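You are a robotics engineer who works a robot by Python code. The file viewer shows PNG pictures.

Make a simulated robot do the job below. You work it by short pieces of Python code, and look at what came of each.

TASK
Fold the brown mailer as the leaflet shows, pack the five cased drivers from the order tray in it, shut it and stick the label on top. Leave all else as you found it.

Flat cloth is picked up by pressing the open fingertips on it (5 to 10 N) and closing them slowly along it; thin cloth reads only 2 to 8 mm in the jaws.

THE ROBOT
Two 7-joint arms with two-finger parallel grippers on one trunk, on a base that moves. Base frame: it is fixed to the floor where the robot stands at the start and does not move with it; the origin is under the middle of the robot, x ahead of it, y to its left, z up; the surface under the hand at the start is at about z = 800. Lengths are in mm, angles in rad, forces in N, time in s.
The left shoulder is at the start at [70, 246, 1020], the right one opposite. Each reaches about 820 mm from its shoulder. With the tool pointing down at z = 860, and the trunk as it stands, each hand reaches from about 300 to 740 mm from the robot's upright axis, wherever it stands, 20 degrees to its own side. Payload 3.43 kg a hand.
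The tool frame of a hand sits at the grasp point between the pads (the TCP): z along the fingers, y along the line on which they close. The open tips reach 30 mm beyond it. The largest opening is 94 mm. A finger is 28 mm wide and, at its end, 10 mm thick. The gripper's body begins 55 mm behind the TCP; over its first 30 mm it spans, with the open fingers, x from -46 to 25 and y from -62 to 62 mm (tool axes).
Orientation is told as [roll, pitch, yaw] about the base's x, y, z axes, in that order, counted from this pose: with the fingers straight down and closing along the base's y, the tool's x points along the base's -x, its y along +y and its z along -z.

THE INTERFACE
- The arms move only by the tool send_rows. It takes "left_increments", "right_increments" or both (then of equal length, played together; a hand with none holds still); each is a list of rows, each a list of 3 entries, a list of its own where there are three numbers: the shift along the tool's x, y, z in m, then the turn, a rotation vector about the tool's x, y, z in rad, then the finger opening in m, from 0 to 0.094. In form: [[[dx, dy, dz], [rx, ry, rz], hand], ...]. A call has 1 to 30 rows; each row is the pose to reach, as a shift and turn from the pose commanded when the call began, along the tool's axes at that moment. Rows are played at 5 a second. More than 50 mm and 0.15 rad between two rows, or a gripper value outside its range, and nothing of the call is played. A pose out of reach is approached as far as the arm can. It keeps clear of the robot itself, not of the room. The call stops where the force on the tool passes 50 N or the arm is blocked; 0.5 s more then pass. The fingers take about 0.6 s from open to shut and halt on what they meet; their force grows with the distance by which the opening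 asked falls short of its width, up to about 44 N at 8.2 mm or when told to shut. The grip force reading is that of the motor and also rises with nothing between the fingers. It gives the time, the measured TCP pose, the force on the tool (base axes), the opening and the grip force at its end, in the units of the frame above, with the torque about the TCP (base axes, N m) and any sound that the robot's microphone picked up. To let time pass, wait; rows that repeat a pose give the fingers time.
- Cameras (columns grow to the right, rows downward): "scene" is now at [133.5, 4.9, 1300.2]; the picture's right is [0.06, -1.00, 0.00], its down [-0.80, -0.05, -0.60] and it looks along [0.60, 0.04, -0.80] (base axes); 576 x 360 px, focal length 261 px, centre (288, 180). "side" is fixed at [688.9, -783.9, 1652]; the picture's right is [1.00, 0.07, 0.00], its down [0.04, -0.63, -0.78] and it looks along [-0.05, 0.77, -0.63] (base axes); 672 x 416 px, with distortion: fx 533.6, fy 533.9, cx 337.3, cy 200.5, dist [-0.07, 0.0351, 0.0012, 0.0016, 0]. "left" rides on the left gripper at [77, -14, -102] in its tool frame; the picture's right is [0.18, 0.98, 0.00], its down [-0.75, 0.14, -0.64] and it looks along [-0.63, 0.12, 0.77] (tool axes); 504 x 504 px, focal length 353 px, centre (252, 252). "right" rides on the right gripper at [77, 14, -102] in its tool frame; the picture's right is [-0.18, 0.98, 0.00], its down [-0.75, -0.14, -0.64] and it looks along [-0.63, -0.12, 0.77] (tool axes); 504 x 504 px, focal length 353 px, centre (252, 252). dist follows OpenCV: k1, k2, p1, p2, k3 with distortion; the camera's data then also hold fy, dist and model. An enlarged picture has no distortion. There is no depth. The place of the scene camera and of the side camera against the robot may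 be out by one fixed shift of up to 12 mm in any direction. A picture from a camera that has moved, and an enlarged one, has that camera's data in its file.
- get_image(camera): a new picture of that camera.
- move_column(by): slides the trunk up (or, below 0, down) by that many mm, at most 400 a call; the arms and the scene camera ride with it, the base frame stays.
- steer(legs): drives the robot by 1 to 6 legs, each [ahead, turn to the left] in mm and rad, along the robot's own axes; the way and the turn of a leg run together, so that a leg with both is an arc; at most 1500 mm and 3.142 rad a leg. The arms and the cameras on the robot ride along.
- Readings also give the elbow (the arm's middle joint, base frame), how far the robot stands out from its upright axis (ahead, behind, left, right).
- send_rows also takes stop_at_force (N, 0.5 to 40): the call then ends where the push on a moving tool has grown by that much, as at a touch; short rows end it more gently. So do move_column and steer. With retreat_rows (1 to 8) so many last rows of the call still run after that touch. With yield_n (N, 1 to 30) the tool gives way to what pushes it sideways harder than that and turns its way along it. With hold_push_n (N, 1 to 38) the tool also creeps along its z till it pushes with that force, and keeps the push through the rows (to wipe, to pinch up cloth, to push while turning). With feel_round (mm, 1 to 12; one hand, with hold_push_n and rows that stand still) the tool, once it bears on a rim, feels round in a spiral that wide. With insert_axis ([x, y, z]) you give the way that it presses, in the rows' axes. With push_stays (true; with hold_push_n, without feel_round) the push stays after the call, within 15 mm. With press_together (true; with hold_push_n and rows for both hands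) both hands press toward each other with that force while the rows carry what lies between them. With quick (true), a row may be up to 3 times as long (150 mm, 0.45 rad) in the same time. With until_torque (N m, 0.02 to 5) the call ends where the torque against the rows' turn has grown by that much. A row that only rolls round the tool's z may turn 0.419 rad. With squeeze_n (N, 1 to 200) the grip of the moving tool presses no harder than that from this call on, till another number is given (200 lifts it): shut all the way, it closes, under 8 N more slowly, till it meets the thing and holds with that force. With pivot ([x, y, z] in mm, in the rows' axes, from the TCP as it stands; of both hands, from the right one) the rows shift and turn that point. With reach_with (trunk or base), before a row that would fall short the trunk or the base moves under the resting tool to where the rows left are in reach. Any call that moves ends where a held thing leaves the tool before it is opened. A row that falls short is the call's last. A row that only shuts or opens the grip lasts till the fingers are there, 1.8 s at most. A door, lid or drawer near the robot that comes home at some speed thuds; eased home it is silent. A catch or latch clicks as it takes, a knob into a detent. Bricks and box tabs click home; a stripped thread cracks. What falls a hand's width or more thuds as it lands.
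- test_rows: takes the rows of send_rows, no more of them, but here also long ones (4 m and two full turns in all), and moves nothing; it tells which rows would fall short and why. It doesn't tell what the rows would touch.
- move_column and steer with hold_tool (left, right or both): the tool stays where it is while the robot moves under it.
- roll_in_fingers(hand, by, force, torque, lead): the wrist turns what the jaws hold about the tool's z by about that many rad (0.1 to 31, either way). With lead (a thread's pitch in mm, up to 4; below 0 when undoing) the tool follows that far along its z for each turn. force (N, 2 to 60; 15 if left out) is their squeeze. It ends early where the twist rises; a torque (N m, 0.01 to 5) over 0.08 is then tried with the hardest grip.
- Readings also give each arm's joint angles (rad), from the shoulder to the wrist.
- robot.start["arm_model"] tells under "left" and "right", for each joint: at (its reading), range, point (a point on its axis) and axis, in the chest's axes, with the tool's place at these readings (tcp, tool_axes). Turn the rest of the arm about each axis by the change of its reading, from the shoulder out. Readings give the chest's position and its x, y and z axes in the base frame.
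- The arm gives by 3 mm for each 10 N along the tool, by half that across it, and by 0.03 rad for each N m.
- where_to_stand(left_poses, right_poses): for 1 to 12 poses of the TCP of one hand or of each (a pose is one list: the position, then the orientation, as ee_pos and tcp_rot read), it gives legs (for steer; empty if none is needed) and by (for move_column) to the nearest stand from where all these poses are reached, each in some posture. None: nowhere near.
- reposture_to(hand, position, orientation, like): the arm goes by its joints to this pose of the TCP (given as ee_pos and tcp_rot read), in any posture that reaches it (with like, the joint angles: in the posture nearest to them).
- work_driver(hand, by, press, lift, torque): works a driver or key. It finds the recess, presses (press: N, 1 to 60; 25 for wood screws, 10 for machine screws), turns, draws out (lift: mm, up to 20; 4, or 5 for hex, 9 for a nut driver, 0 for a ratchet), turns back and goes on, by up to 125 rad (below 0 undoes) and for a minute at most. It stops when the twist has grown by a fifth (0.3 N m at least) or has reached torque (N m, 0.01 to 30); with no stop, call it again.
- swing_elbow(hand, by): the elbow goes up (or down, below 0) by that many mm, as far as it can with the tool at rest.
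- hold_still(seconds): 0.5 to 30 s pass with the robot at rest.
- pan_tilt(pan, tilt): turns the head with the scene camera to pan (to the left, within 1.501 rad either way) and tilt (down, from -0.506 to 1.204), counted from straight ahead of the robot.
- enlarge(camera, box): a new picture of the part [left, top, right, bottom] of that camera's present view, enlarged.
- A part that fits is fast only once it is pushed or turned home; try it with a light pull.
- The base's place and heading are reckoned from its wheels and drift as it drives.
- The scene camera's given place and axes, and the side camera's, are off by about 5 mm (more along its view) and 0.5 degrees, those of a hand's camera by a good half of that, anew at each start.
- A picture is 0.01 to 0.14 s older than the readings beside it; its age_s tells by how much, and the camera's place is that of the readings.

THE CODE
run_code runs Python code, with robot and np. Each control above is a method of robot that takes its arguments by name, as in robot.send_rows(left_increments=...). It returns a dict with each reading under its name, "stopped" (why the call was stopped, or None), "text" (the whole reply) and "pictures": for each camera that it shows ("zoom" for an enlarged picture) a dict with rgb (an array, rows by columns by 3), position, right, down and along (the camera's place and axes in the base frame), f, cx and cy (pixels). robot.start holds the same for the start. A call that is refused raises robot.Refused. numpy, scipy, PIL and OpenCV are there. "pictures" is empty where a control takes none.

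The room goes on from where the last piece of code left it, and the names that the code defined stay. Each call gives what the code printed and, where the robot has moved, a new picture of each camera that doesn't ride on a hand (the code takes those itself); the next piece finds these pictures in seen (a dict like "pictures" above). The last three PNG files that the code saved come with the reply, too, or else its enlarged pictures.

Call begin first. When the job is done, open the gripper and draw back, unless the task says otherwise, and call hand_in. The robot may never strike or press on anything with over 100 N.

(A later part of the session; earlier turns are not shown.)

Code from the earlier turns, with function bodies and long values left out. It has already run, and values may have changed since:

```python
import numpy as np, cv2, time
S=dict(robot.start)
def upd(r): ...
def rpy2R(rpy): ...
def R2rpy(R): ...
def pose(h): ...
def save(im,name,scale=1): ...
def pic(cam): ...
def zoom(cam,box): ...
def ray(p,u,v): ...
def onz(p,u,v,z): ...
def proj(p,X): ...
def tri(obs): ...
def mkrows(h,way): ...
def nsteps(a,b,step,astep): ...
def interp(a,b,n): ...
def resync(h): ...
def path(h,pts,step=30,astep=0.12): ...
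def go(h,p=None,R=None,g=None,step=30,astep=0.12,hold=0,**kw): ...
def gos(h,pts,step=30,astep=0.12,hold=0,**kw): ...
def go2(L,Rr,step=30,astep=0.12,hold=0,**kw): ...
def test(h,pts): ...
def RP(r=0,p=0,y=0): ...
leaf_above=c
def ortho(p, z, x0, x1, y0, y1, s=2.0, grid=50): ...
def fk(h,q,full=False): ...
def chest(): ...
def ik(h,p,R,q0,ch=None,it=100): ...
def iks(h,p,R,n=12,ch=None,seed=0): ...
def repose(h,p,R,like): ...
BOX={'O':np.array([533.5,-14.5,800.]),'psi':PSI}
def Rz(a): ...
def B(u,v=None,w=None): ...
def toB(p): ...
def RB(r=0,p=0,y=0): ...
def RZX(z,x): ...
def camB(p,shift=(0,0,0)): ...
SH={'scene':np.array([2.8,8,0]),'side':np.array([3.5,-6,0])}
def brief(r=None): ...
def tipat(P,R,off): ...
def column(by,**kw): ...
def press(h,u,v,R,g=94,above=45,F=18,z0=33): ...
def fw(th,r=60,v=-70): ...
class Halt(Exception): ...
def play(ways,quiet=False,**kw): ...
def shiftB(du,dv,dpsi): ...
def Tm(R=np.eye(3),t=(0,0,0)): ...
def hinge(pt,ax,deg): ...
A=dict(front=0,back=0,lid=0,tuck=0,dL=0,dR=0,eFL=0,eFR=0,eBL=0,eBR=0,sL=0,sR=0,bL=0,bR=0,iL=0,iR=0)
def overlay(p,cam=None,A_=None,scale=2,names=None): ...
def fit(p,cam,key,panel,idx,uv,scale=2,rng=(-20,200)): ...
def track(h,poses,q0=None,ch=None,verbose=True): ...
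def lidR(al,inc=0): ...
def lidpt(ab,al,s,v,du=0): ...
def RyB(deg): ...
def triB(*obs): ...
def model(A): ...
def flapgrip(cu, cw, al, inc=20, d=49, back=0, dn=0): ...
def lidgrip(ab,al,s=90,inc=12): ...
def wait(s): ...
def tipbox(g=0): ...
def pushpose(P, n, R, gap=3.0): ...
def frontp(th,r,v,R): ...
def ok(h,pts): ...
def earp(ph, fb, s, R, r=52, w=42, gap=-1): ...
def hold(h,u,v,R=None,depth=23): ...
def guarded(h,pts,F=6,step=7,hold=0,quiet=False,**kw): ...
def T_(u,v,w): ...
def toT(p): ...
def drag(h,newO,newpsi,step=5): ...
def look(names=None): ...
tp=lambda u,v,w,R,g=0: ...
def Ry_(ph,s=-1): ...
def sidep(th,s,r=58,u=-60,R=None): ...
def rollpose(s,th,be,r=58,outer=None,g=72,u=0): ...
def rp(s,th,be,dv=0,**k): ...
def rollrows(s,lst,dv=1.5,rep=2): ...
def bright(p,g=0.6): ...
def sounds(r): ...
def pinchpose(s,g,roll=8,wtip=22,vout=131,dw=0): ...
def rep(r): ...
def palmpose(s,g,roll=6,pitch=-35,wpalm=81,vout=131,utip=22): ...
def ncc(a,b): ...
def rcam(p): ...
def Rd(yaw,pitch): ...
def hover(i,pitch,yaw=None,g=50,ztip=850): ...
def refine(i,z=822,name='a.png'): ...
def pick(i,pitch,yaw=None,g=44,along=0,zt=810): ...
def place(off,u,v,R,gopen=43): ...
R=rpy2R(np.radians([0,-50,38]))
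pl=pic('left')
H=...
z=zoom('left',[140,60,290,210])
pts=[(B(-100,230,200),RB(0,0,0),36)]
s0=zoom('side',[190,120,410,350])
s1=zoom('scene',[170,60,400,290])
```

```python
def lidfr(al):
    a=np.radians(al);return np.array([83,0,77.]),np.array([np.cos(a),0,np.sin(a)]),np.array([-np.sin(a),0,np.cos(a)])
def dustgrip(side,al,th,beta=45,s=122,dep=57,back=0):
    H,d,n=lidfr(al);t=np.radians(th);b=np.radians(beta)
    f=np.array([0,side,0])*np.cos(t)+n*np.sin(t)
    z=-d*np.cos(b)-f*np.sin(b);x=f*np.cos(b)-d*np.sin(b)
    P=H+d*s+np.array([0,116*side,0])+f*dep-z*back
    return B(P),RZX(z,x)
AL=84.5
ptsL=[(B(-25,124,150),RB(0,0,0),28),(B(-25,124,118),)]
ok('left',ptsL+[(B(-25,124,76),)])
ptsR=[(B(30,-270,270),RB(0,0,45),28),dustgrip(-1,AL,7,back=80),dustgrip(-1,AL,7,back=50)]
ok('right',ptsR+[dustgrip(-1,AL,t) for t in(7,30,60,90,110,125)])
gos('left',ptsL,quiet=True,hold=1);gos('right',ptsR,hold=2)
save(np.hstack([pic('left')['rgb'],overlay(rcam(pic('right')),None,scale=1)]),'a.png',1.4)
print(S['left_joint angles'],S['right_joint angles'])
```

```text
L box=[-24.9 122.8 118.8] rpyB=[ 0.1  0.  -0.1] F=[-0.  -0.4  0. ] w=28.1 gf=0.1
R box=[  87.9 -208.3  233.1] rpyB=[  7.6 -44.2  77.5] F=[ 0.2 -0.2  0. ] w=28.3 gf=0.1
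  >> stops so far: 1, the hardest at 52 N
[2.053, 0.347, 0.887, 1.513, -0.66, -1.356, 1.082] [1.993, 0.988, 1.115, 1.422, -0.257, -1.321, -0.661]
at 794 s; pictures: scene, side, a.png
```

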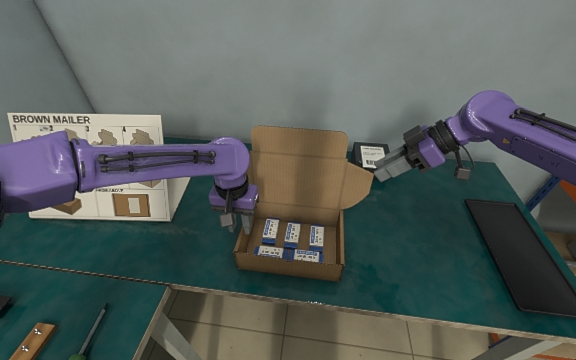

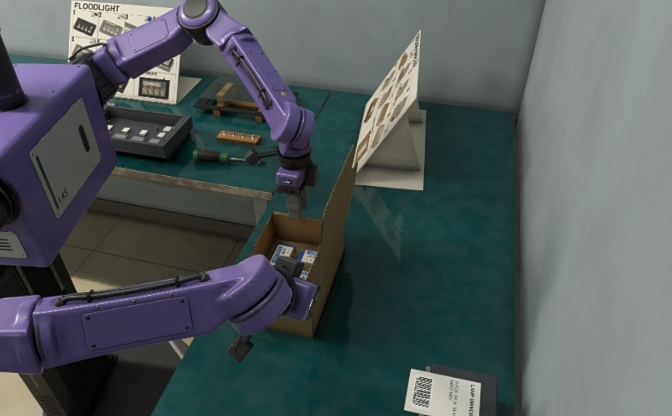

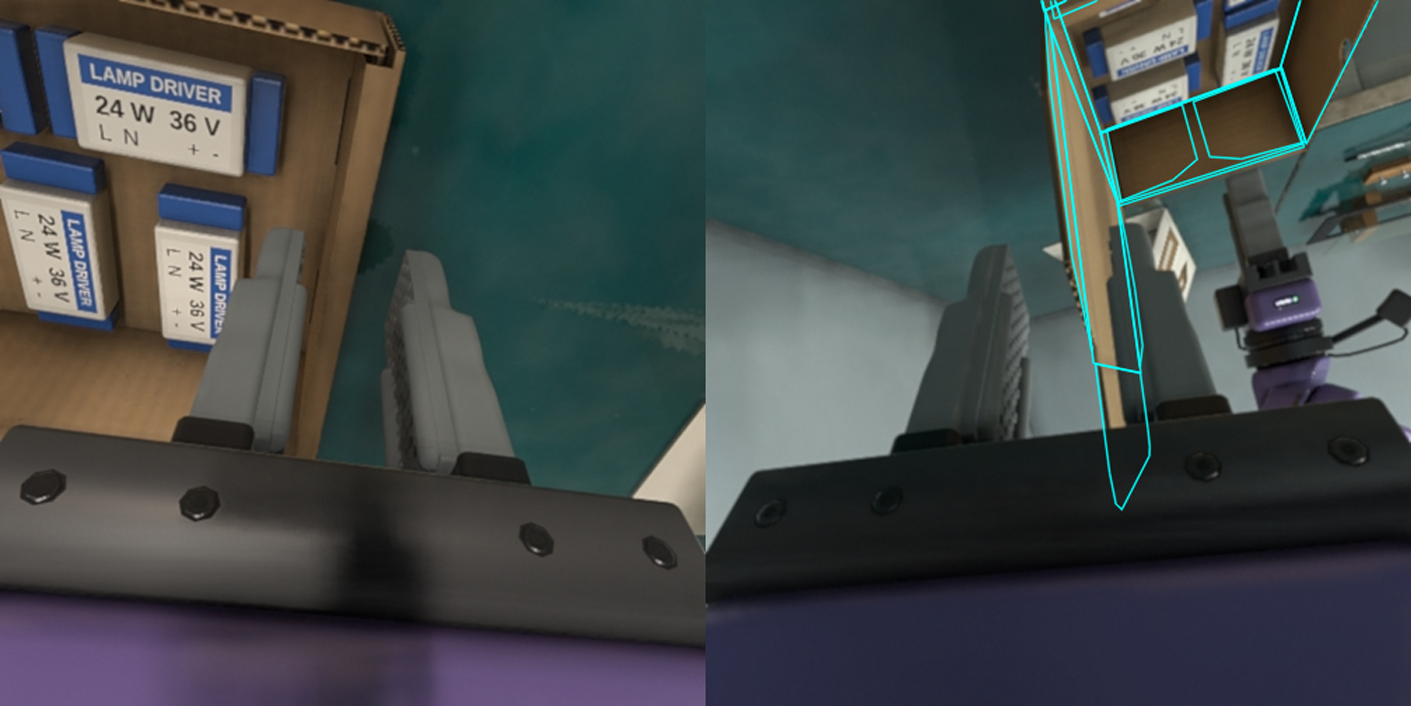

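```python
guarded('left',[(B(-25,124.5,78),)],F=3,step=6,hold=1,quiet=True)
go('left',g=0,hold=6,squeeze_n=18,quiet=True)
guarded('right',[dustgrip(-1,AL,6)],F=3,step=6,hold=1,quiet=True)
go('right',g=0,hold=6,squeeze_n=20)
s0=zoom('side',[190,120,410,350]);s1=zoom('scene',[170,60,400,290])
save(overlay(s1,'scene'),'b.png',1);save(pic('right')['rgb'],'a.png',1.2)
```

```text
L box=[-25.4 123.   76.8] rpyB=[ 0.1  0.1 -0.1] F=[-0.2  0.9  1.4] w=13.5 gf=16.4
R box=[  89.6 -173.8  199. ] rpyB=[  7.7 -44.2  78.5] F=[ 0.3 -0.6  0.1] w=6.1 gf=36.1
  >> stops so far: 1, the hardest at 52 N
at 803 s; pictures: scene, side, b.png, a.png
```

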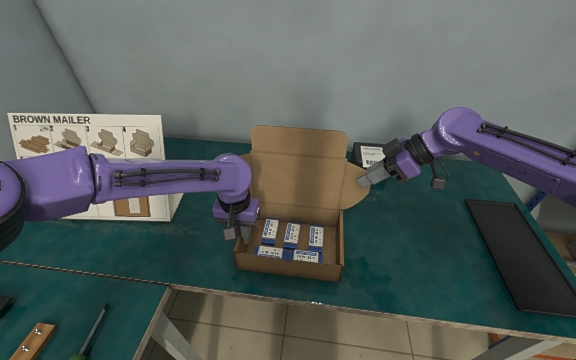

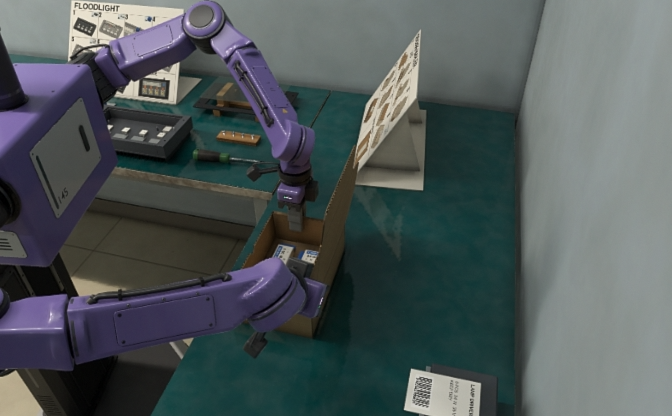

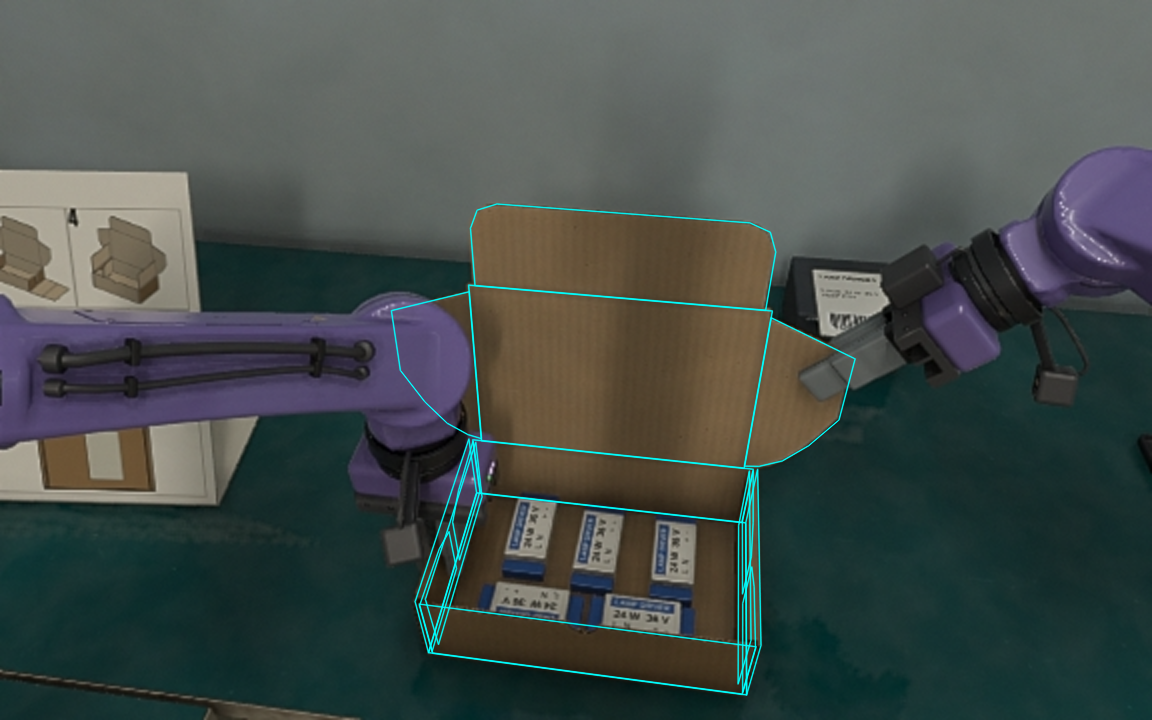

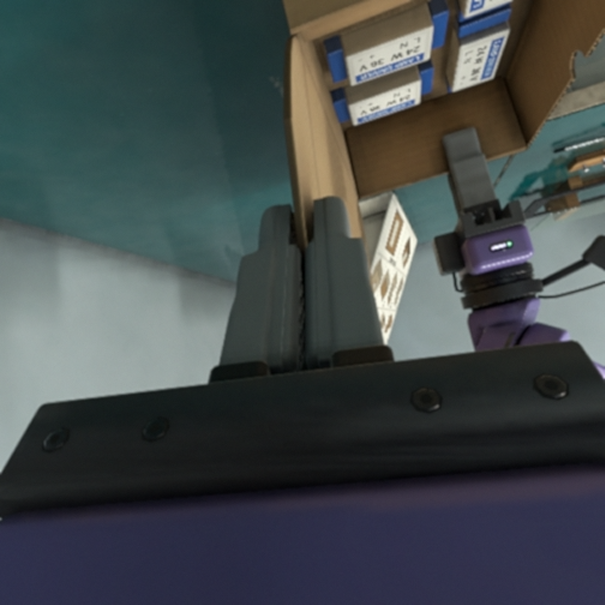

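```python
ok('right',[dustgrip(-1,AL,t) for t in(30,60,90,110,124)])
for a,b in((6,46),(46,90)):
    r=gos('right',[dustgrip(-1,AL,t) for t in np.arange(a+4,b+1,4)],hold=1,stop_at_force=12)
    print(S['right_ft_torque'] if 'right_ft_torque' in S else [k for k in S if 'torq' in k])
    if r['stopped']: break
s0=zoom('side',[190,120,410,350])
save(overlay(s0,'side',{**A,'dR':90}),'b.png',0.8);save(pic('right')['rgb'],'a.png',1.2)
```

```text
L box=[-25.1 123.   76.8] rpyB=[ 0.2  0.1 -0.1] F=[0.1 0.2 1.6] w=13.5 gf=16.5
R box=[  55.1 -157.4  201.2] rpyB=[  4.8 -40.9  40.5] F=[-0.7 -0.7 -0.7] w=6.2 gf=36.0
  >> stops so far: 1, the hardest at 52 N
['left_torque', 'right_torque']
L box=[-25.3 123.1  76.8] rpyB=[ 0.1  0.1 -0.1] F=[ 1.3 -1.2  0.3] w=13.5 gf=16.4
R box=[  38.1 -115.4  205.1] rpyB=[ -0.3 -39.6   0.4] F=[-1.4  1.2  3. ] w=6.2 gf=36.6
  >> stops so far: 1, the hardest at 52 N
['left_torque', 'right_torque']
at 809 s; pictures: scene, side, b.png, a.png
```

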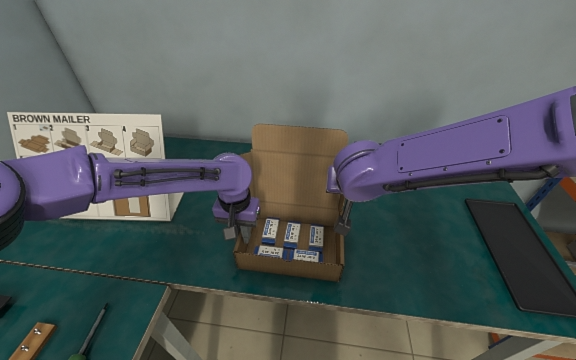

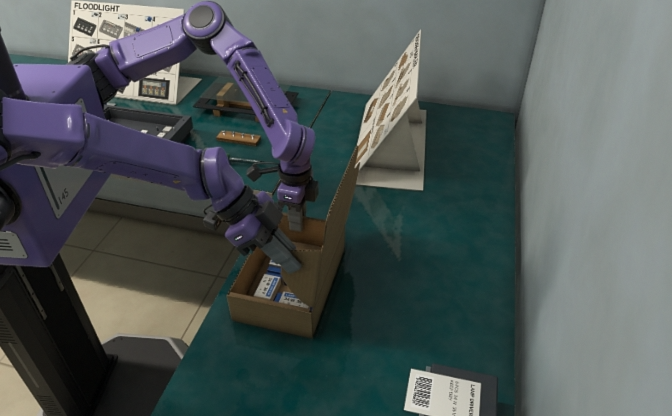

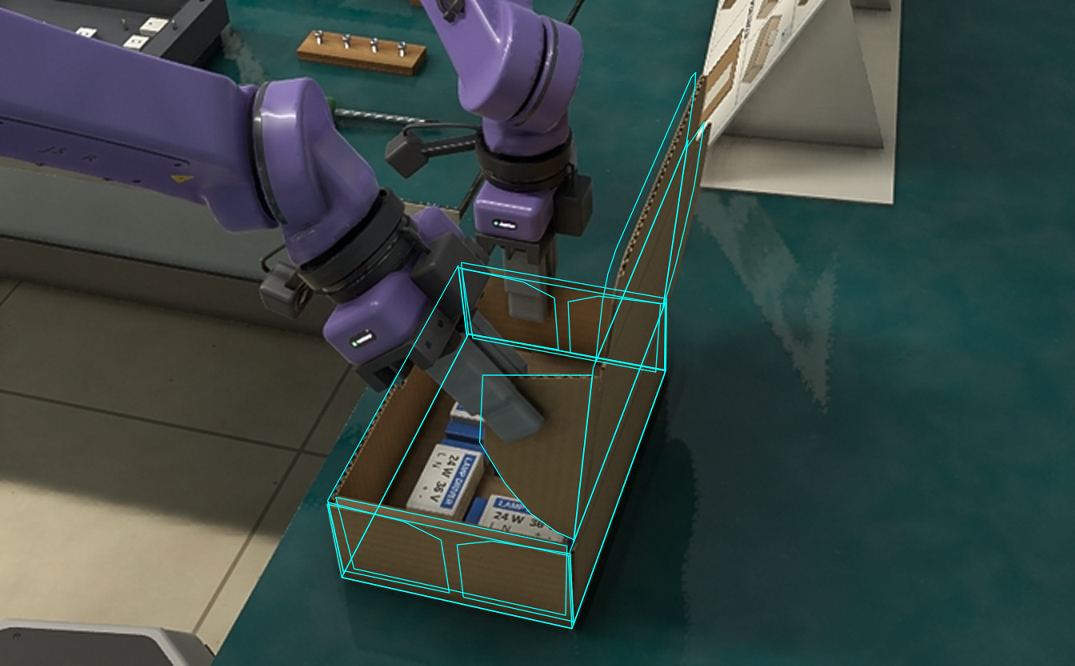

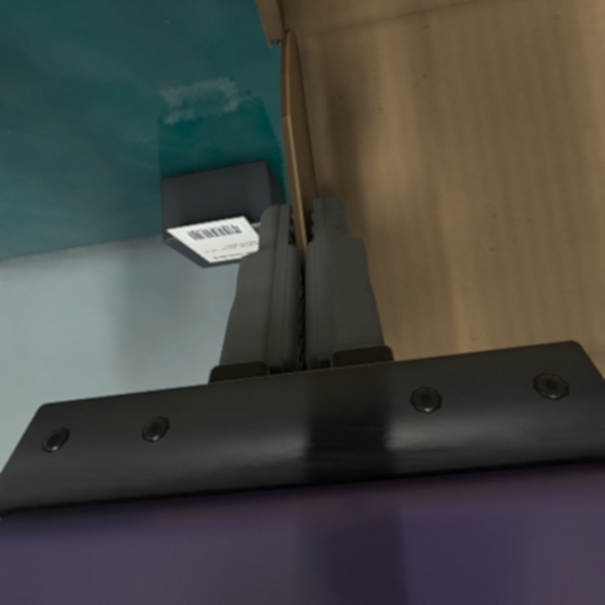

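```python
def Mcrease(h,P,ax):
    F=np.array(S[h+'_ft_force']);T=np.array(S[h+'_torque']);p=pose(h)[0]
    return float((T+np.cross((p-B(P))/1000,F))@(Rz(BOX['psi'])@np.array(ax,float)))
H_,d_,n_=lidfr(AL)
print('M',Mcrease('right',H_+[0,-116,0],d_))
r=gos('right',[dustgrip(-1,AL,t) for t in np.arange(94,125,3.75)],hold=3,stop_at_force=12)
print('M',Mcrease('right',H_+[0,-116,0],d_))
save(pic('side')['rgb'][130:350,190:410],'b.png',3)
for t in (106,96,90):
    gos('right',[dustgrip(-1,AL,t+5),dustgrip(-1,AL,t)],astep=0.07,hold=3,quiet=True)
    print(t,'M',Mcrease('right',H_+[0,-116,0],d_),S['right_ft_force'])
go('right',g=28,hold=4)
save(overlay(rcam(pic('right')),None,{**A,'dR':90,'lid':-6.5},scale=2),'a.png',1)
```

```text
M 0.20905332780998404
L box=[-25.  122.7  77.5] rpyB=[ 0.1  0.1 -0.1] F=[ 3.2 -2.1  2.1] w=13.5 gf=16.8
R box=[ 47.6 -83.3 203.3] rpyB=[ -4.6 -40.5 -30.6] F=[-2.3  4.   2.8] w=6.2 gf=37.1
  >> stops so far: 1, the hardest at 52 N
M 0.1840276154623613
106 M 0.09480575639801855 [-0.2, 3.5, 1.6]
96 M 0.01473445107669459 [0.2, 3.5, 1.5]
90 M 0.05027772180074626 [-0.5, 3.0, 1.9]
L box=[-25.4 122.7  76.9] rpyB=[ 0.1  0.1 -0.1] F=[ 0.8 -1.4 -0.3] w=13.5 gf=16.8
R box=[  38.4 -116.   203.9] rpyB=[  0.3 -39.8  -0.4] F=[-0.7 -0.3 -0.2] w=28.1 gf=0.1
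  >> stops so far: 1, the hardest at 52 N
at 817 s; pictures: scene, side, b.png, a.png
```

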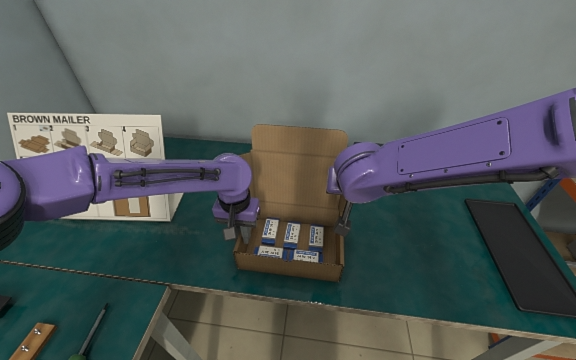

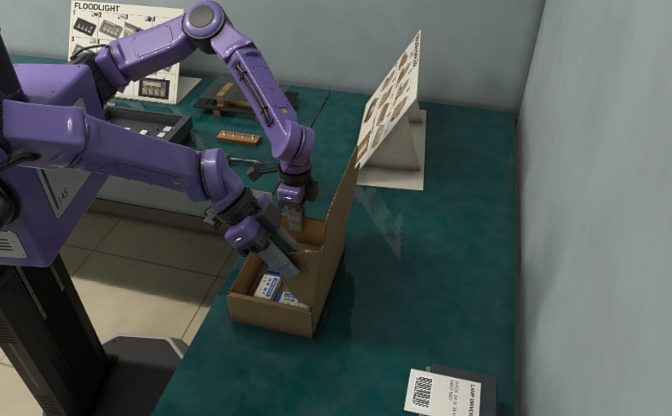

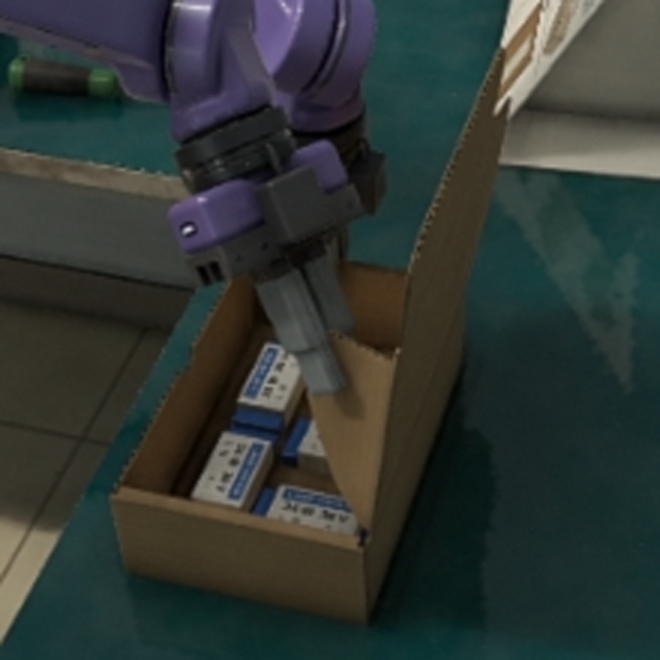

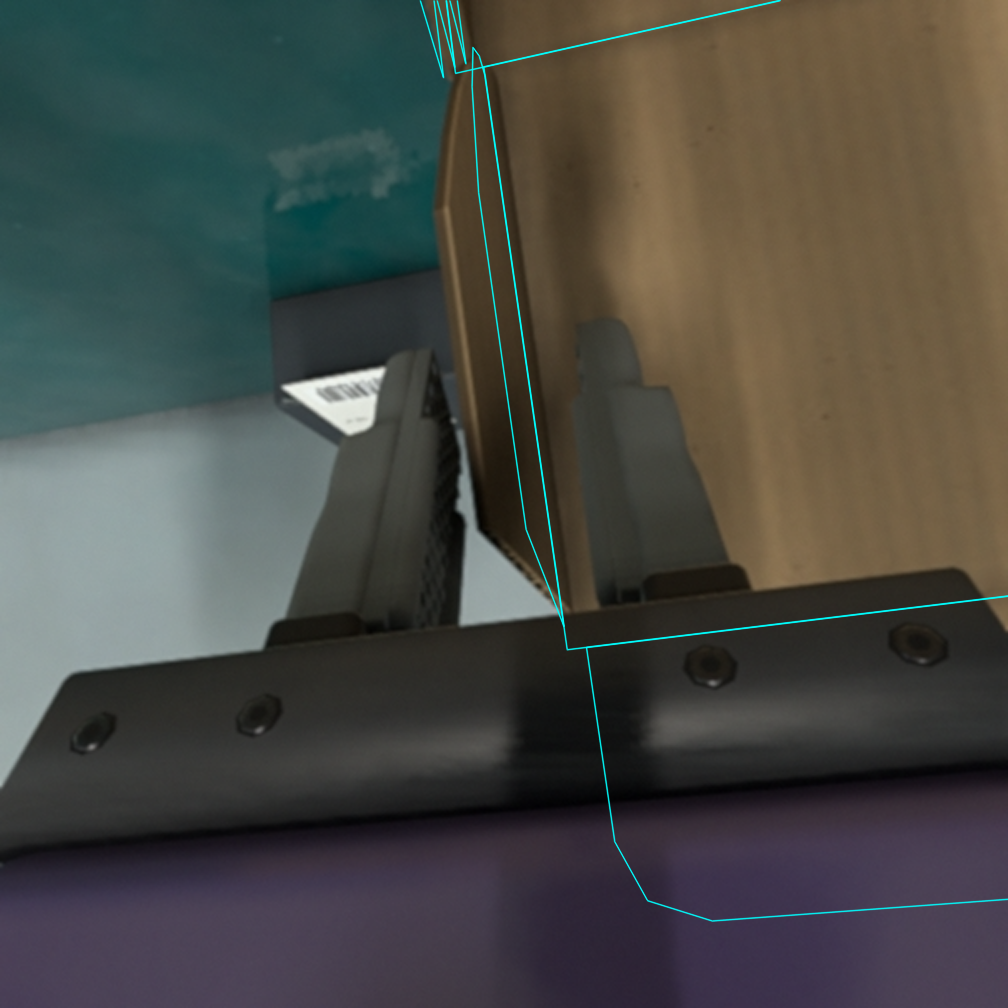

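```python
def fitc(p,key,panel,idx,uv,A_,scale=2,rng=(-20,140)):
    q=camB(p,(0,0,0));best=[(np.linalg.norm(proj(q,model({**A_,key:a})[panel][idx])[0]*scale-np.array(uv)),a) for a in np.arange(*rng,0.5)]
    e,a=min(best);print(key,a,'err px',round(e,1));return a
fitc(rcam(pic('right')),'dR','dR',5,(483,528),{**A,'lid':-6.5})
go('right',*dustgrip(-1,AL,86),hold=1,quiet=True)
go('right',g=0,hold=6,quiet=True)
r=gos('right',[dustgrip(-1,AL,t) for t in np.linspace(90,128.5,10)],hold=5,stop_at_force=12)
gos('right',[dustgrip(-1,AL,t) for t in np.linspace(124,90,8)],hold=2,quiet=True)
go('right',g=28,hold=4)
save(overlay(rcam(pic('right')),None,{**A,'dR':90,'lid':-6.5},scale=2),'a.png',1)
```

```text
dR 83.5 err px 7.6
L box=[-24.7 122.7  77.2] rpyB=[ 0.   0.1 -0.3] F=[ 2.4 -3.1  2.9] w=13.5 gf=16.9
R box=[ 49.9 -78.7 203.2] rpyB=[ -5.2 -40.6 -34.5] F=[-1.6  4.8  0.6] w=6.7 gf=22.0
  >> stops so far: 1, the hardest at 52 N
L box=[-25.2 122.7  77. ] rpyB=[ 0.1  0.1 -0.1] F=[ 0.8 -1.2  0.3] w=13.5 gf=16.5
R box=[  40.  -118.2  203.4] rpyB=[  0.2 -39.6   0.1] F=[0.1 0.4 0.3] w=27.9 gf=0.1
  >> stops so far: 1, the hardest at 52 N
at 828 s; pictures: scene, side, a.png
```

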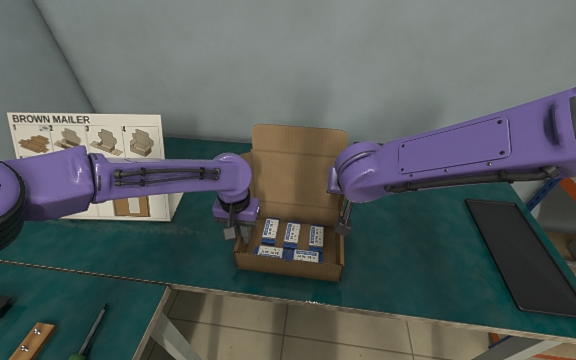

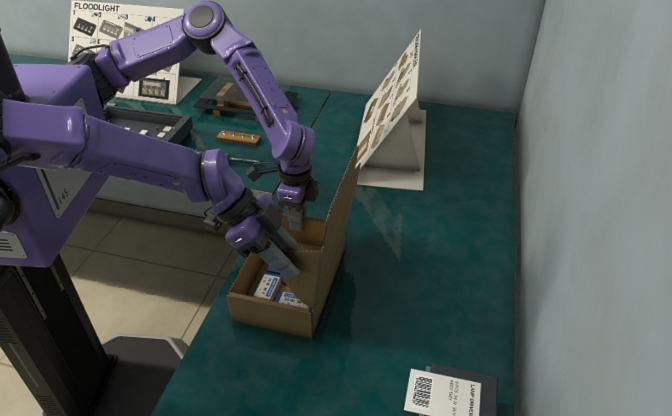

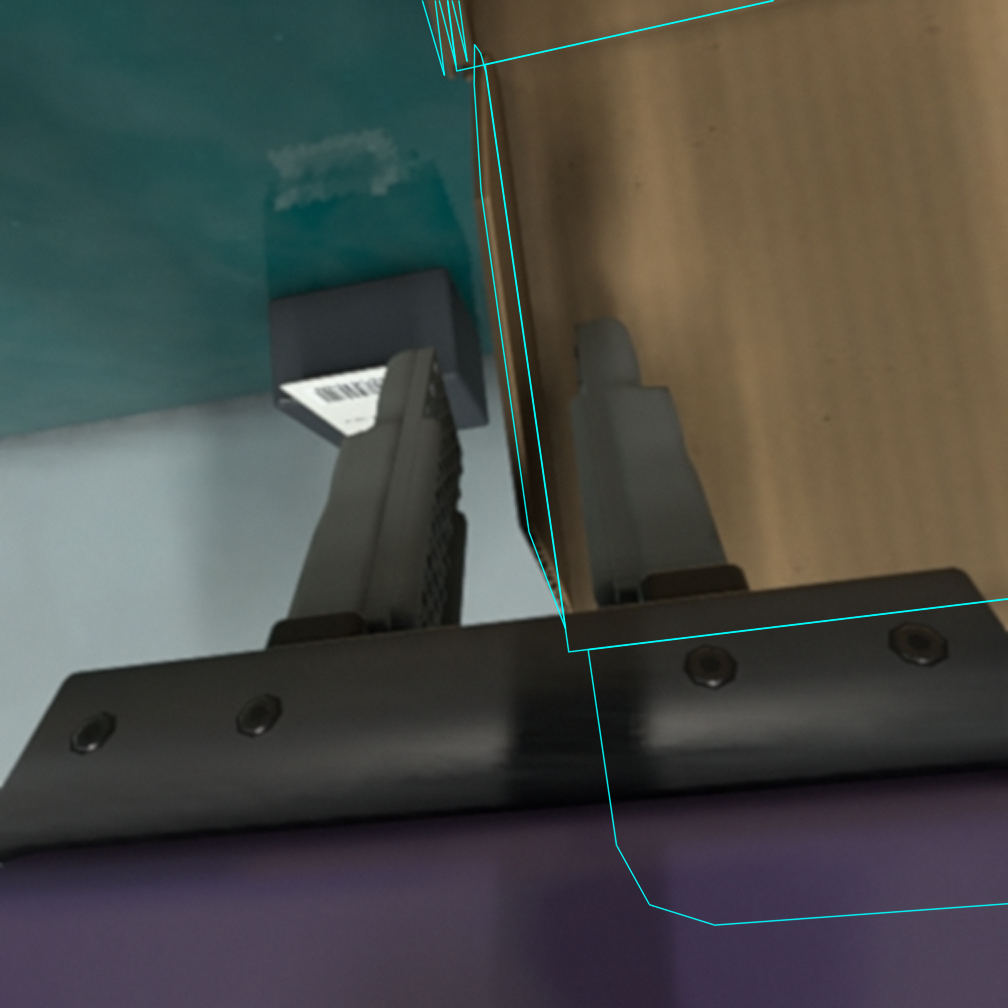

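```python
A.update(dR=88.5,lid=-7)
guarded('right',[dustgrip(-1,AL,90,back=55)],F=4,step=12,quiet=True)
pts=[(B(-60,-150,225),RB(0,-15,0)),(B(-50,-124,160),RB(0,0,0)),(B(-50,-124,118),)]
ok('right',pts);gos('right',pts,quiet=True,hold=2)
guarded('right',[(B(-50,-124.5,78),)],F=3,step=7,hold=1,quiet=True)
go('right',g=0,hold=6,squeeze_n=18,quiet=True)
go('left',g=28,hold=3,quiet=True)
gos('left',[(B(-25,124,130),),(B(-50,170,230),)],hold=1)
s0=zoom('side',[300,10,480,210]);s1=zoom('scene',[0,90,220,240])
save(s0['rgb'],'a.png',1);save(s1['rgb'],'b.png',1)
```

```text
L box=[-50.4 169.7 228.5] rpyB=[ 0.2  0.1 -0.2] F=[-1.1 -0.2  0.3] w=28.3 gf=0.0
R box=[ -50.2 -125.5   77.3] rpyB=[ 0.1 -0.2  0.1] F=[0.2 2.1 0.1] w=13.7 gf=15.8
  >> stops so far: 1, the hardest at 52 N
at 841 s; pictures: scene, side, a.png, b.png
```

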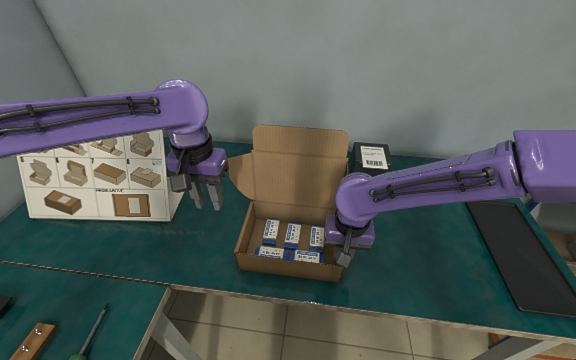

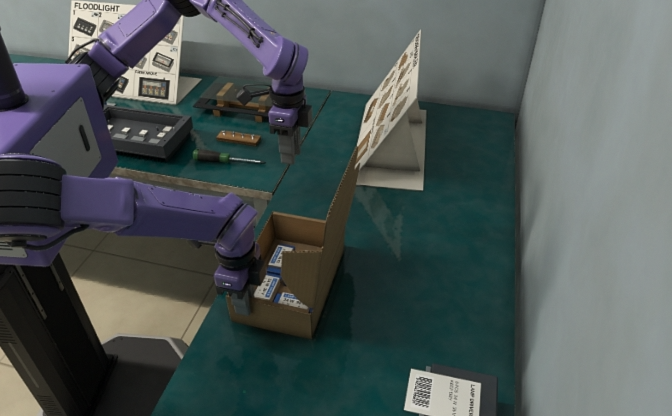

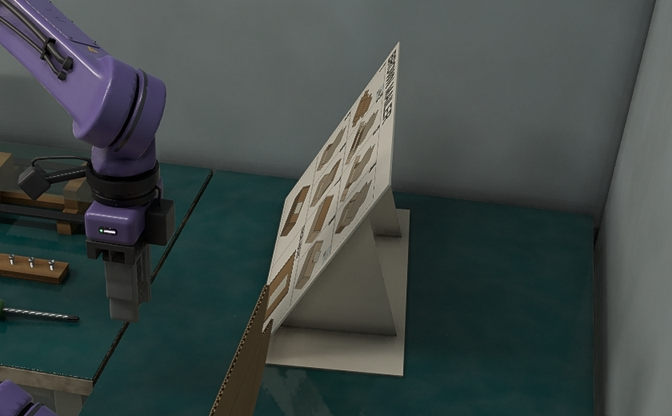

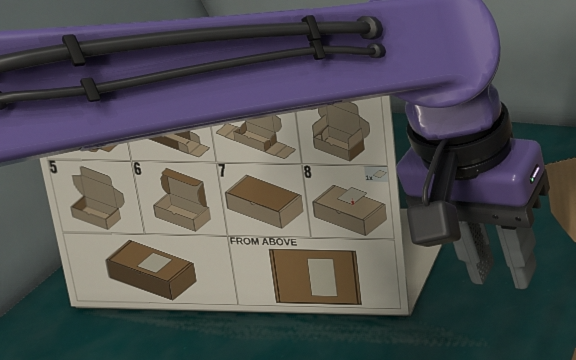

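```python
X=triB((s0,'side',264,330,1),(s1,'scene',412,315,1));print(B(X))
# top right corner: ray in side picture at the same v
q=camB(s0,SH['side'])
d=q['along']+q['right']*(391-q['cx'])/q['f']+q['down']*(184-q['cy'])/q['f']
for v in (X[1],X[1]+20,X[1]+40):
    P=q['position']+d*(v-q['position'][1])/d[1];print(P,B(P))
AL=83
track('left',[dustgrip(1,AL,t,back=b) for t,b in((0,60),(0,0),(30,0),(60,0),(90,0),(128,0))]);
p,R=dustgrip(1,AL,0,back=60);print('cam',p+R@[77,-14,-102],toB(p+R@[77,-14,-102]))
```

```text
[ 38.9 370.7  26.3] [22.5 22.5]
[651.5 329.5 826.3]
[189.7 370.7 273.9] [ 799.6  301.2 1073.9]
[187.8 390.7 263.3] [ 801.5  321.2 1063.3]
[186.  410.7 252.7] [ 803.4  341.2 1052.7]
[1.7, 0.15, 0.79, 0.16, 0.75, -2.23, -0.84] err 29.2 0.041 marg 0.13 elbow [ 359.8  268.5 1136.8] wrist [ 693.2  299.5 1162.1]
[1.61, 0.04, 0.62, 0.06, 0.91, -2.19, -0.86] err 17.7 0.025 marg 0.03 elbow [ 360.7  242.4 1106.6] wrist [ 695.5  261.3 1125.3]
[1.67, -0.29, 1.35, 0.06, 1.34, -2.83, 1.17] err 271.7 1.286 marg 0.03 elbow [ 338.   135.4 1140.6] wrist [ 659.7   45.3 1174.4]
[1.84, -0.3, 1.4, 0.06, 1.31, -2.83, 2.04] err 306.9 1.649 marg 0.03 elbow [ 328.9  132.8 1187.7] wrist [ 639.3   39.8 1276.2]
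[1.47, -0.37, 0.79, 0.06, 1.13, -2.83, 2.72] err 181.1 1.898 marg 0.03 elbow [ 328.7  122.5 1072.8] wrist [ 642.5    5.8 1046.2]
[1.29, -0.37, 0.34, 0.06, 1.26, -2.83, 2.97] err 233.1 1.643 marg 0.03 elbow [ 317.7  132.8 1018.9] wrist [621.1  13.4 938.2]
cam [ 697.6  291.5 1059.5] [ 91.3 342.  259.5]
at 841 s; pictures: none, as the robot has not moved
```

```python
go('right',g=0,hold=3,squeeze_n=36,quiet=True)
O0=BOX['O'].copy();psi0=BOX['psi'];print(O0,np.degrees(psi0))
newO=O0+Rz(psi0)@np.array([-25,8,0])[:len(O0)] if len(O0)==3 else O0+(Rz(psi0)@np.array([-25,8,0]))[:2]
drag('right',newO,np.radians(-2.5),step=4)
wait(0.5)
s0=zoom('side',[180,120,400,350]);s1=zoom('scene',[170,70,400,300])
save(overlay(s0,'side'),'a.png',1);save(overlay(s1,'scene'),'b.png',1)
```

```text
[543.8 -27.3 800. ] -10.8
L box=[ -1.5 163.2 228.4] rpyB=[ 0.4  0.2 -8.5] F=[ 0.4 -0.5  0.6] w=28.3 gf=0.0
R box=[ -48.5 -127.8   77.7] rpyB=[ 0.1 -0.1 -1. ] F=[ 2.1 -1.2  1.7] w=13.3 gf=43.7
  >> stops so far: 1, the hardest at 52 N
at 845 s; pictures: scene, side, a.png, b.png
```

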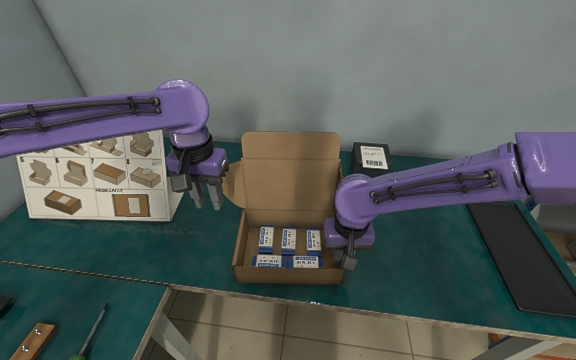

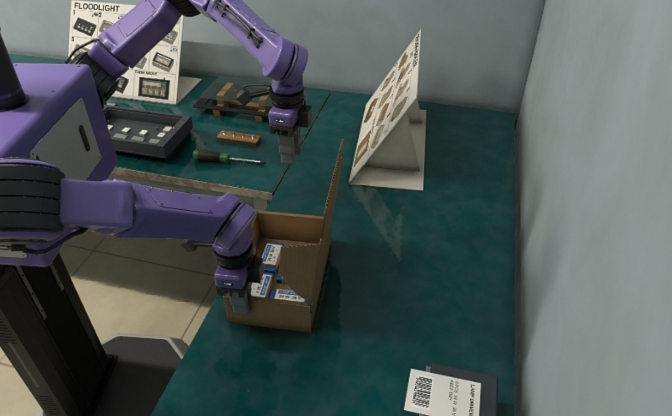

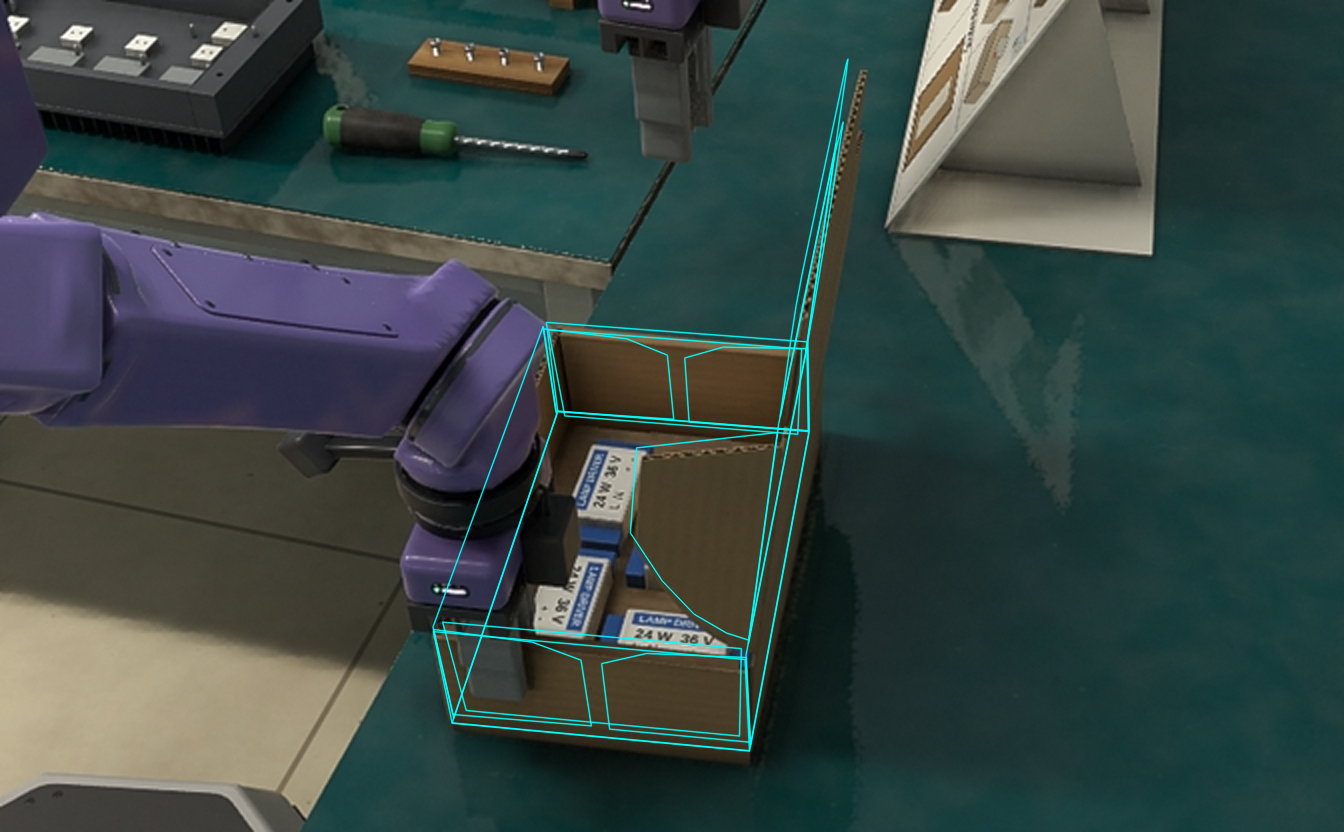

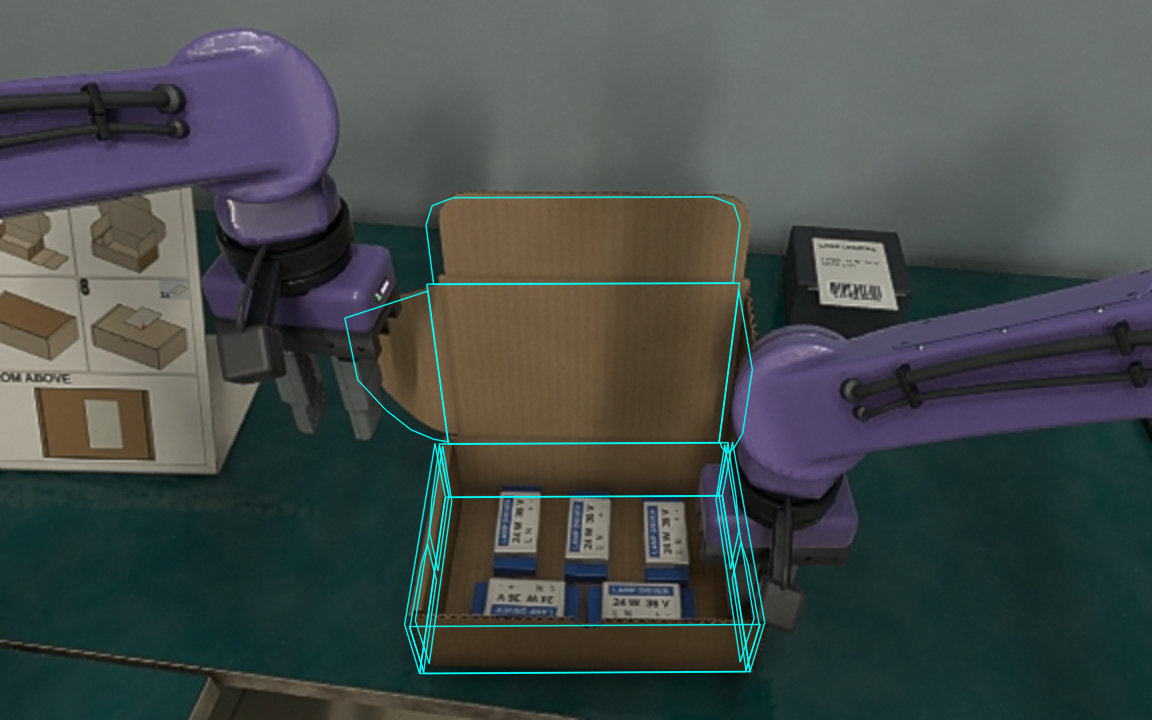

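```python
from scipy.optimize import least_squares
def refit(obs,keys=('lid',),apply=True):
    # obs: (pic,cam,scale,panel/idx or point,(u,v))
    qs=[camB(o[0],SH.get(o[1],(0,0,0))) for o in obs]
    def res(x):
        M=model({**A,**{k:A[k]+x[3+i] for i,k in enumerate(keys)}});out=[]
        for q,o in zip(qs,obs):
            P=M[o[3][0]][o[3][1]] if isinstance(o[3][0],str) else np.array(o[3],float)
            P=Rz(np.radians(x[2]))@P+[x[0],x[1],0]
            out+=list(proj(q,P[None])[0]*o[2]-np.array(o[4]))
        return out
    r=least_squares(res,np.zeros(3+len(keys)));print(np.round(r.x,1),np.round(r.fun,0))
    if apply:
        BOX['O']=BOX['O']+Rz(BOX['psi'])@np.array([r.x[0],r.x[1],0]);BOX['psi']+=np.radians(r.x[2])
        for i,k in enumerate(keys):A[k]+=r.x[3+i]
refit([(s1,'scene',2,('lid',2),(438,277)),(s1,'scene',2,('lid',3),(750,280)),
       (s0,'side',2,(83,-128.5,1),(752,763)),(s0,'side',2,(-83,-128.5,1),(455,727)),
       (s0,'side',2,('tuck',4),(865,72)),(s0,'side',2,('dR',5),(643,458)),(s0,'side',2,('dR',6),(786,444))])
save(overlay(s0,'side'),'a.png',1);save(overlay(s1,'scene'),'b.png',1);print(A['lid'])
```

```text
[ 6.1 -4.4 -1.5 -0.6] [ 1. -1. -2. -0.  0.  0.  0.  2. -0.  2.  0. -2. -1. -0.]
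-7.558642673703372
at 845 s; pictures: a.png, b.png
```

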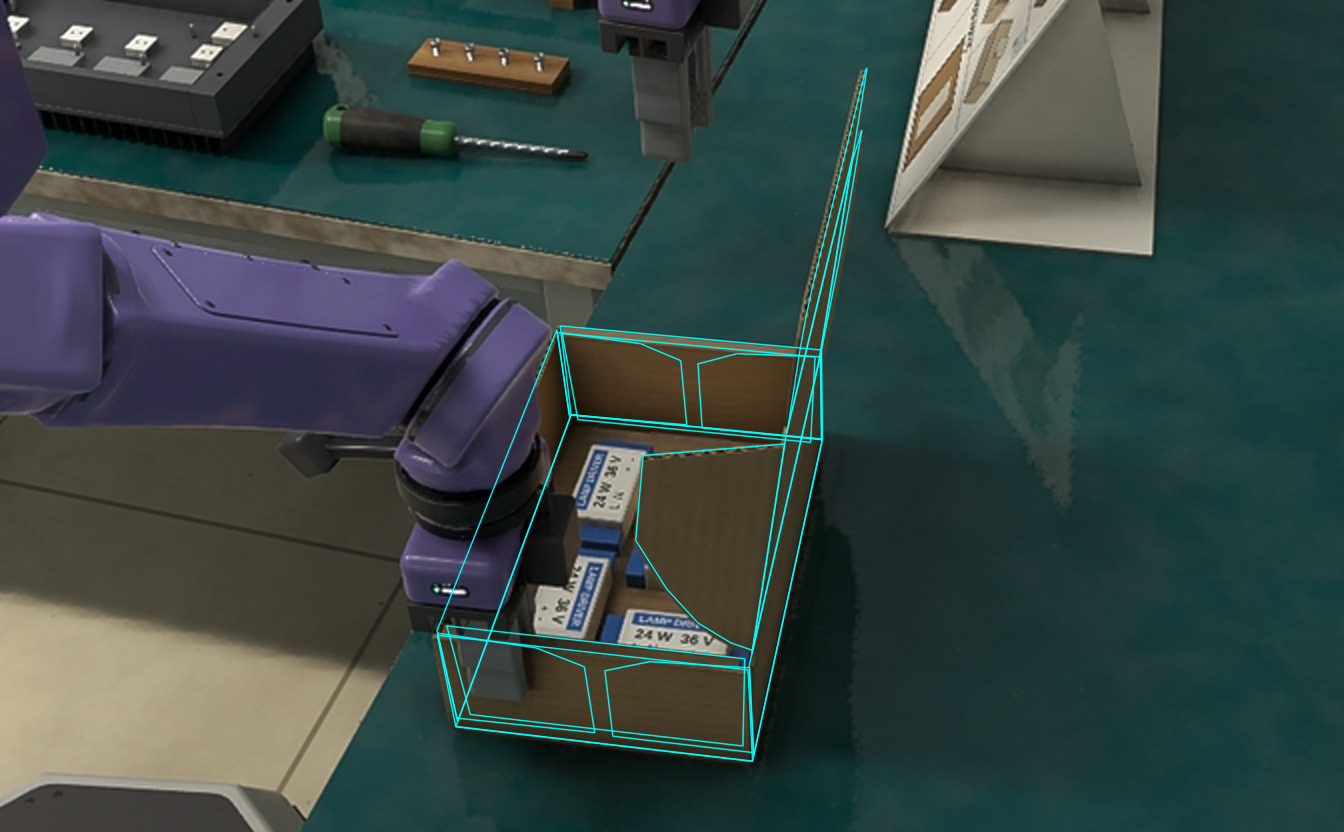

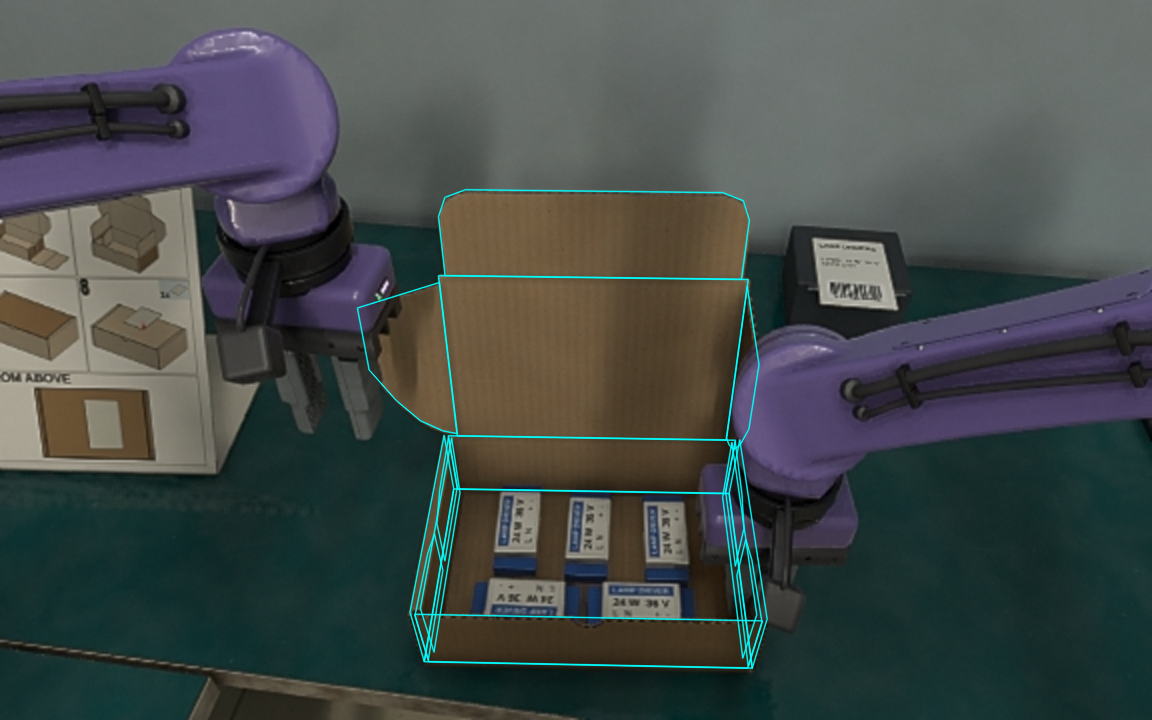

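```python
AL=82.4
pts=[(B(10,250,275),RB(0,-10,-45),28),dustgrip(1,AL,0,back=75),dustgrip(1,AL,0,back=50)]
ok('left',pts+[dustgrip(1,AL,t) for t in(0,30,60,90,110,129)])
gos('left',pts,hold=3)
save(overlay(pic('left'),None,scale=2),'a.png',1)
print(S['left_joint angles'])
```

```text
L box=[104.1 207.3 233.1] rpyB=[-10.6 -44.1 -82.7] F=[-0.1  0.1  0.2] w=28.3 gf=0.0
R box=[ -52.9 -123.9   77.9] rpyB=[0.3 0.1 0.9] F=[ 1.2 -2.  -1.1] w=13.3 gf=44.5
  >> stops so far: 1, the hardest at 52 N
[1.707, 0.473, 1.417, 0.691, -0.003, -1.944, -0.721]
at 848 s; pictures: scene, side, a.png
```

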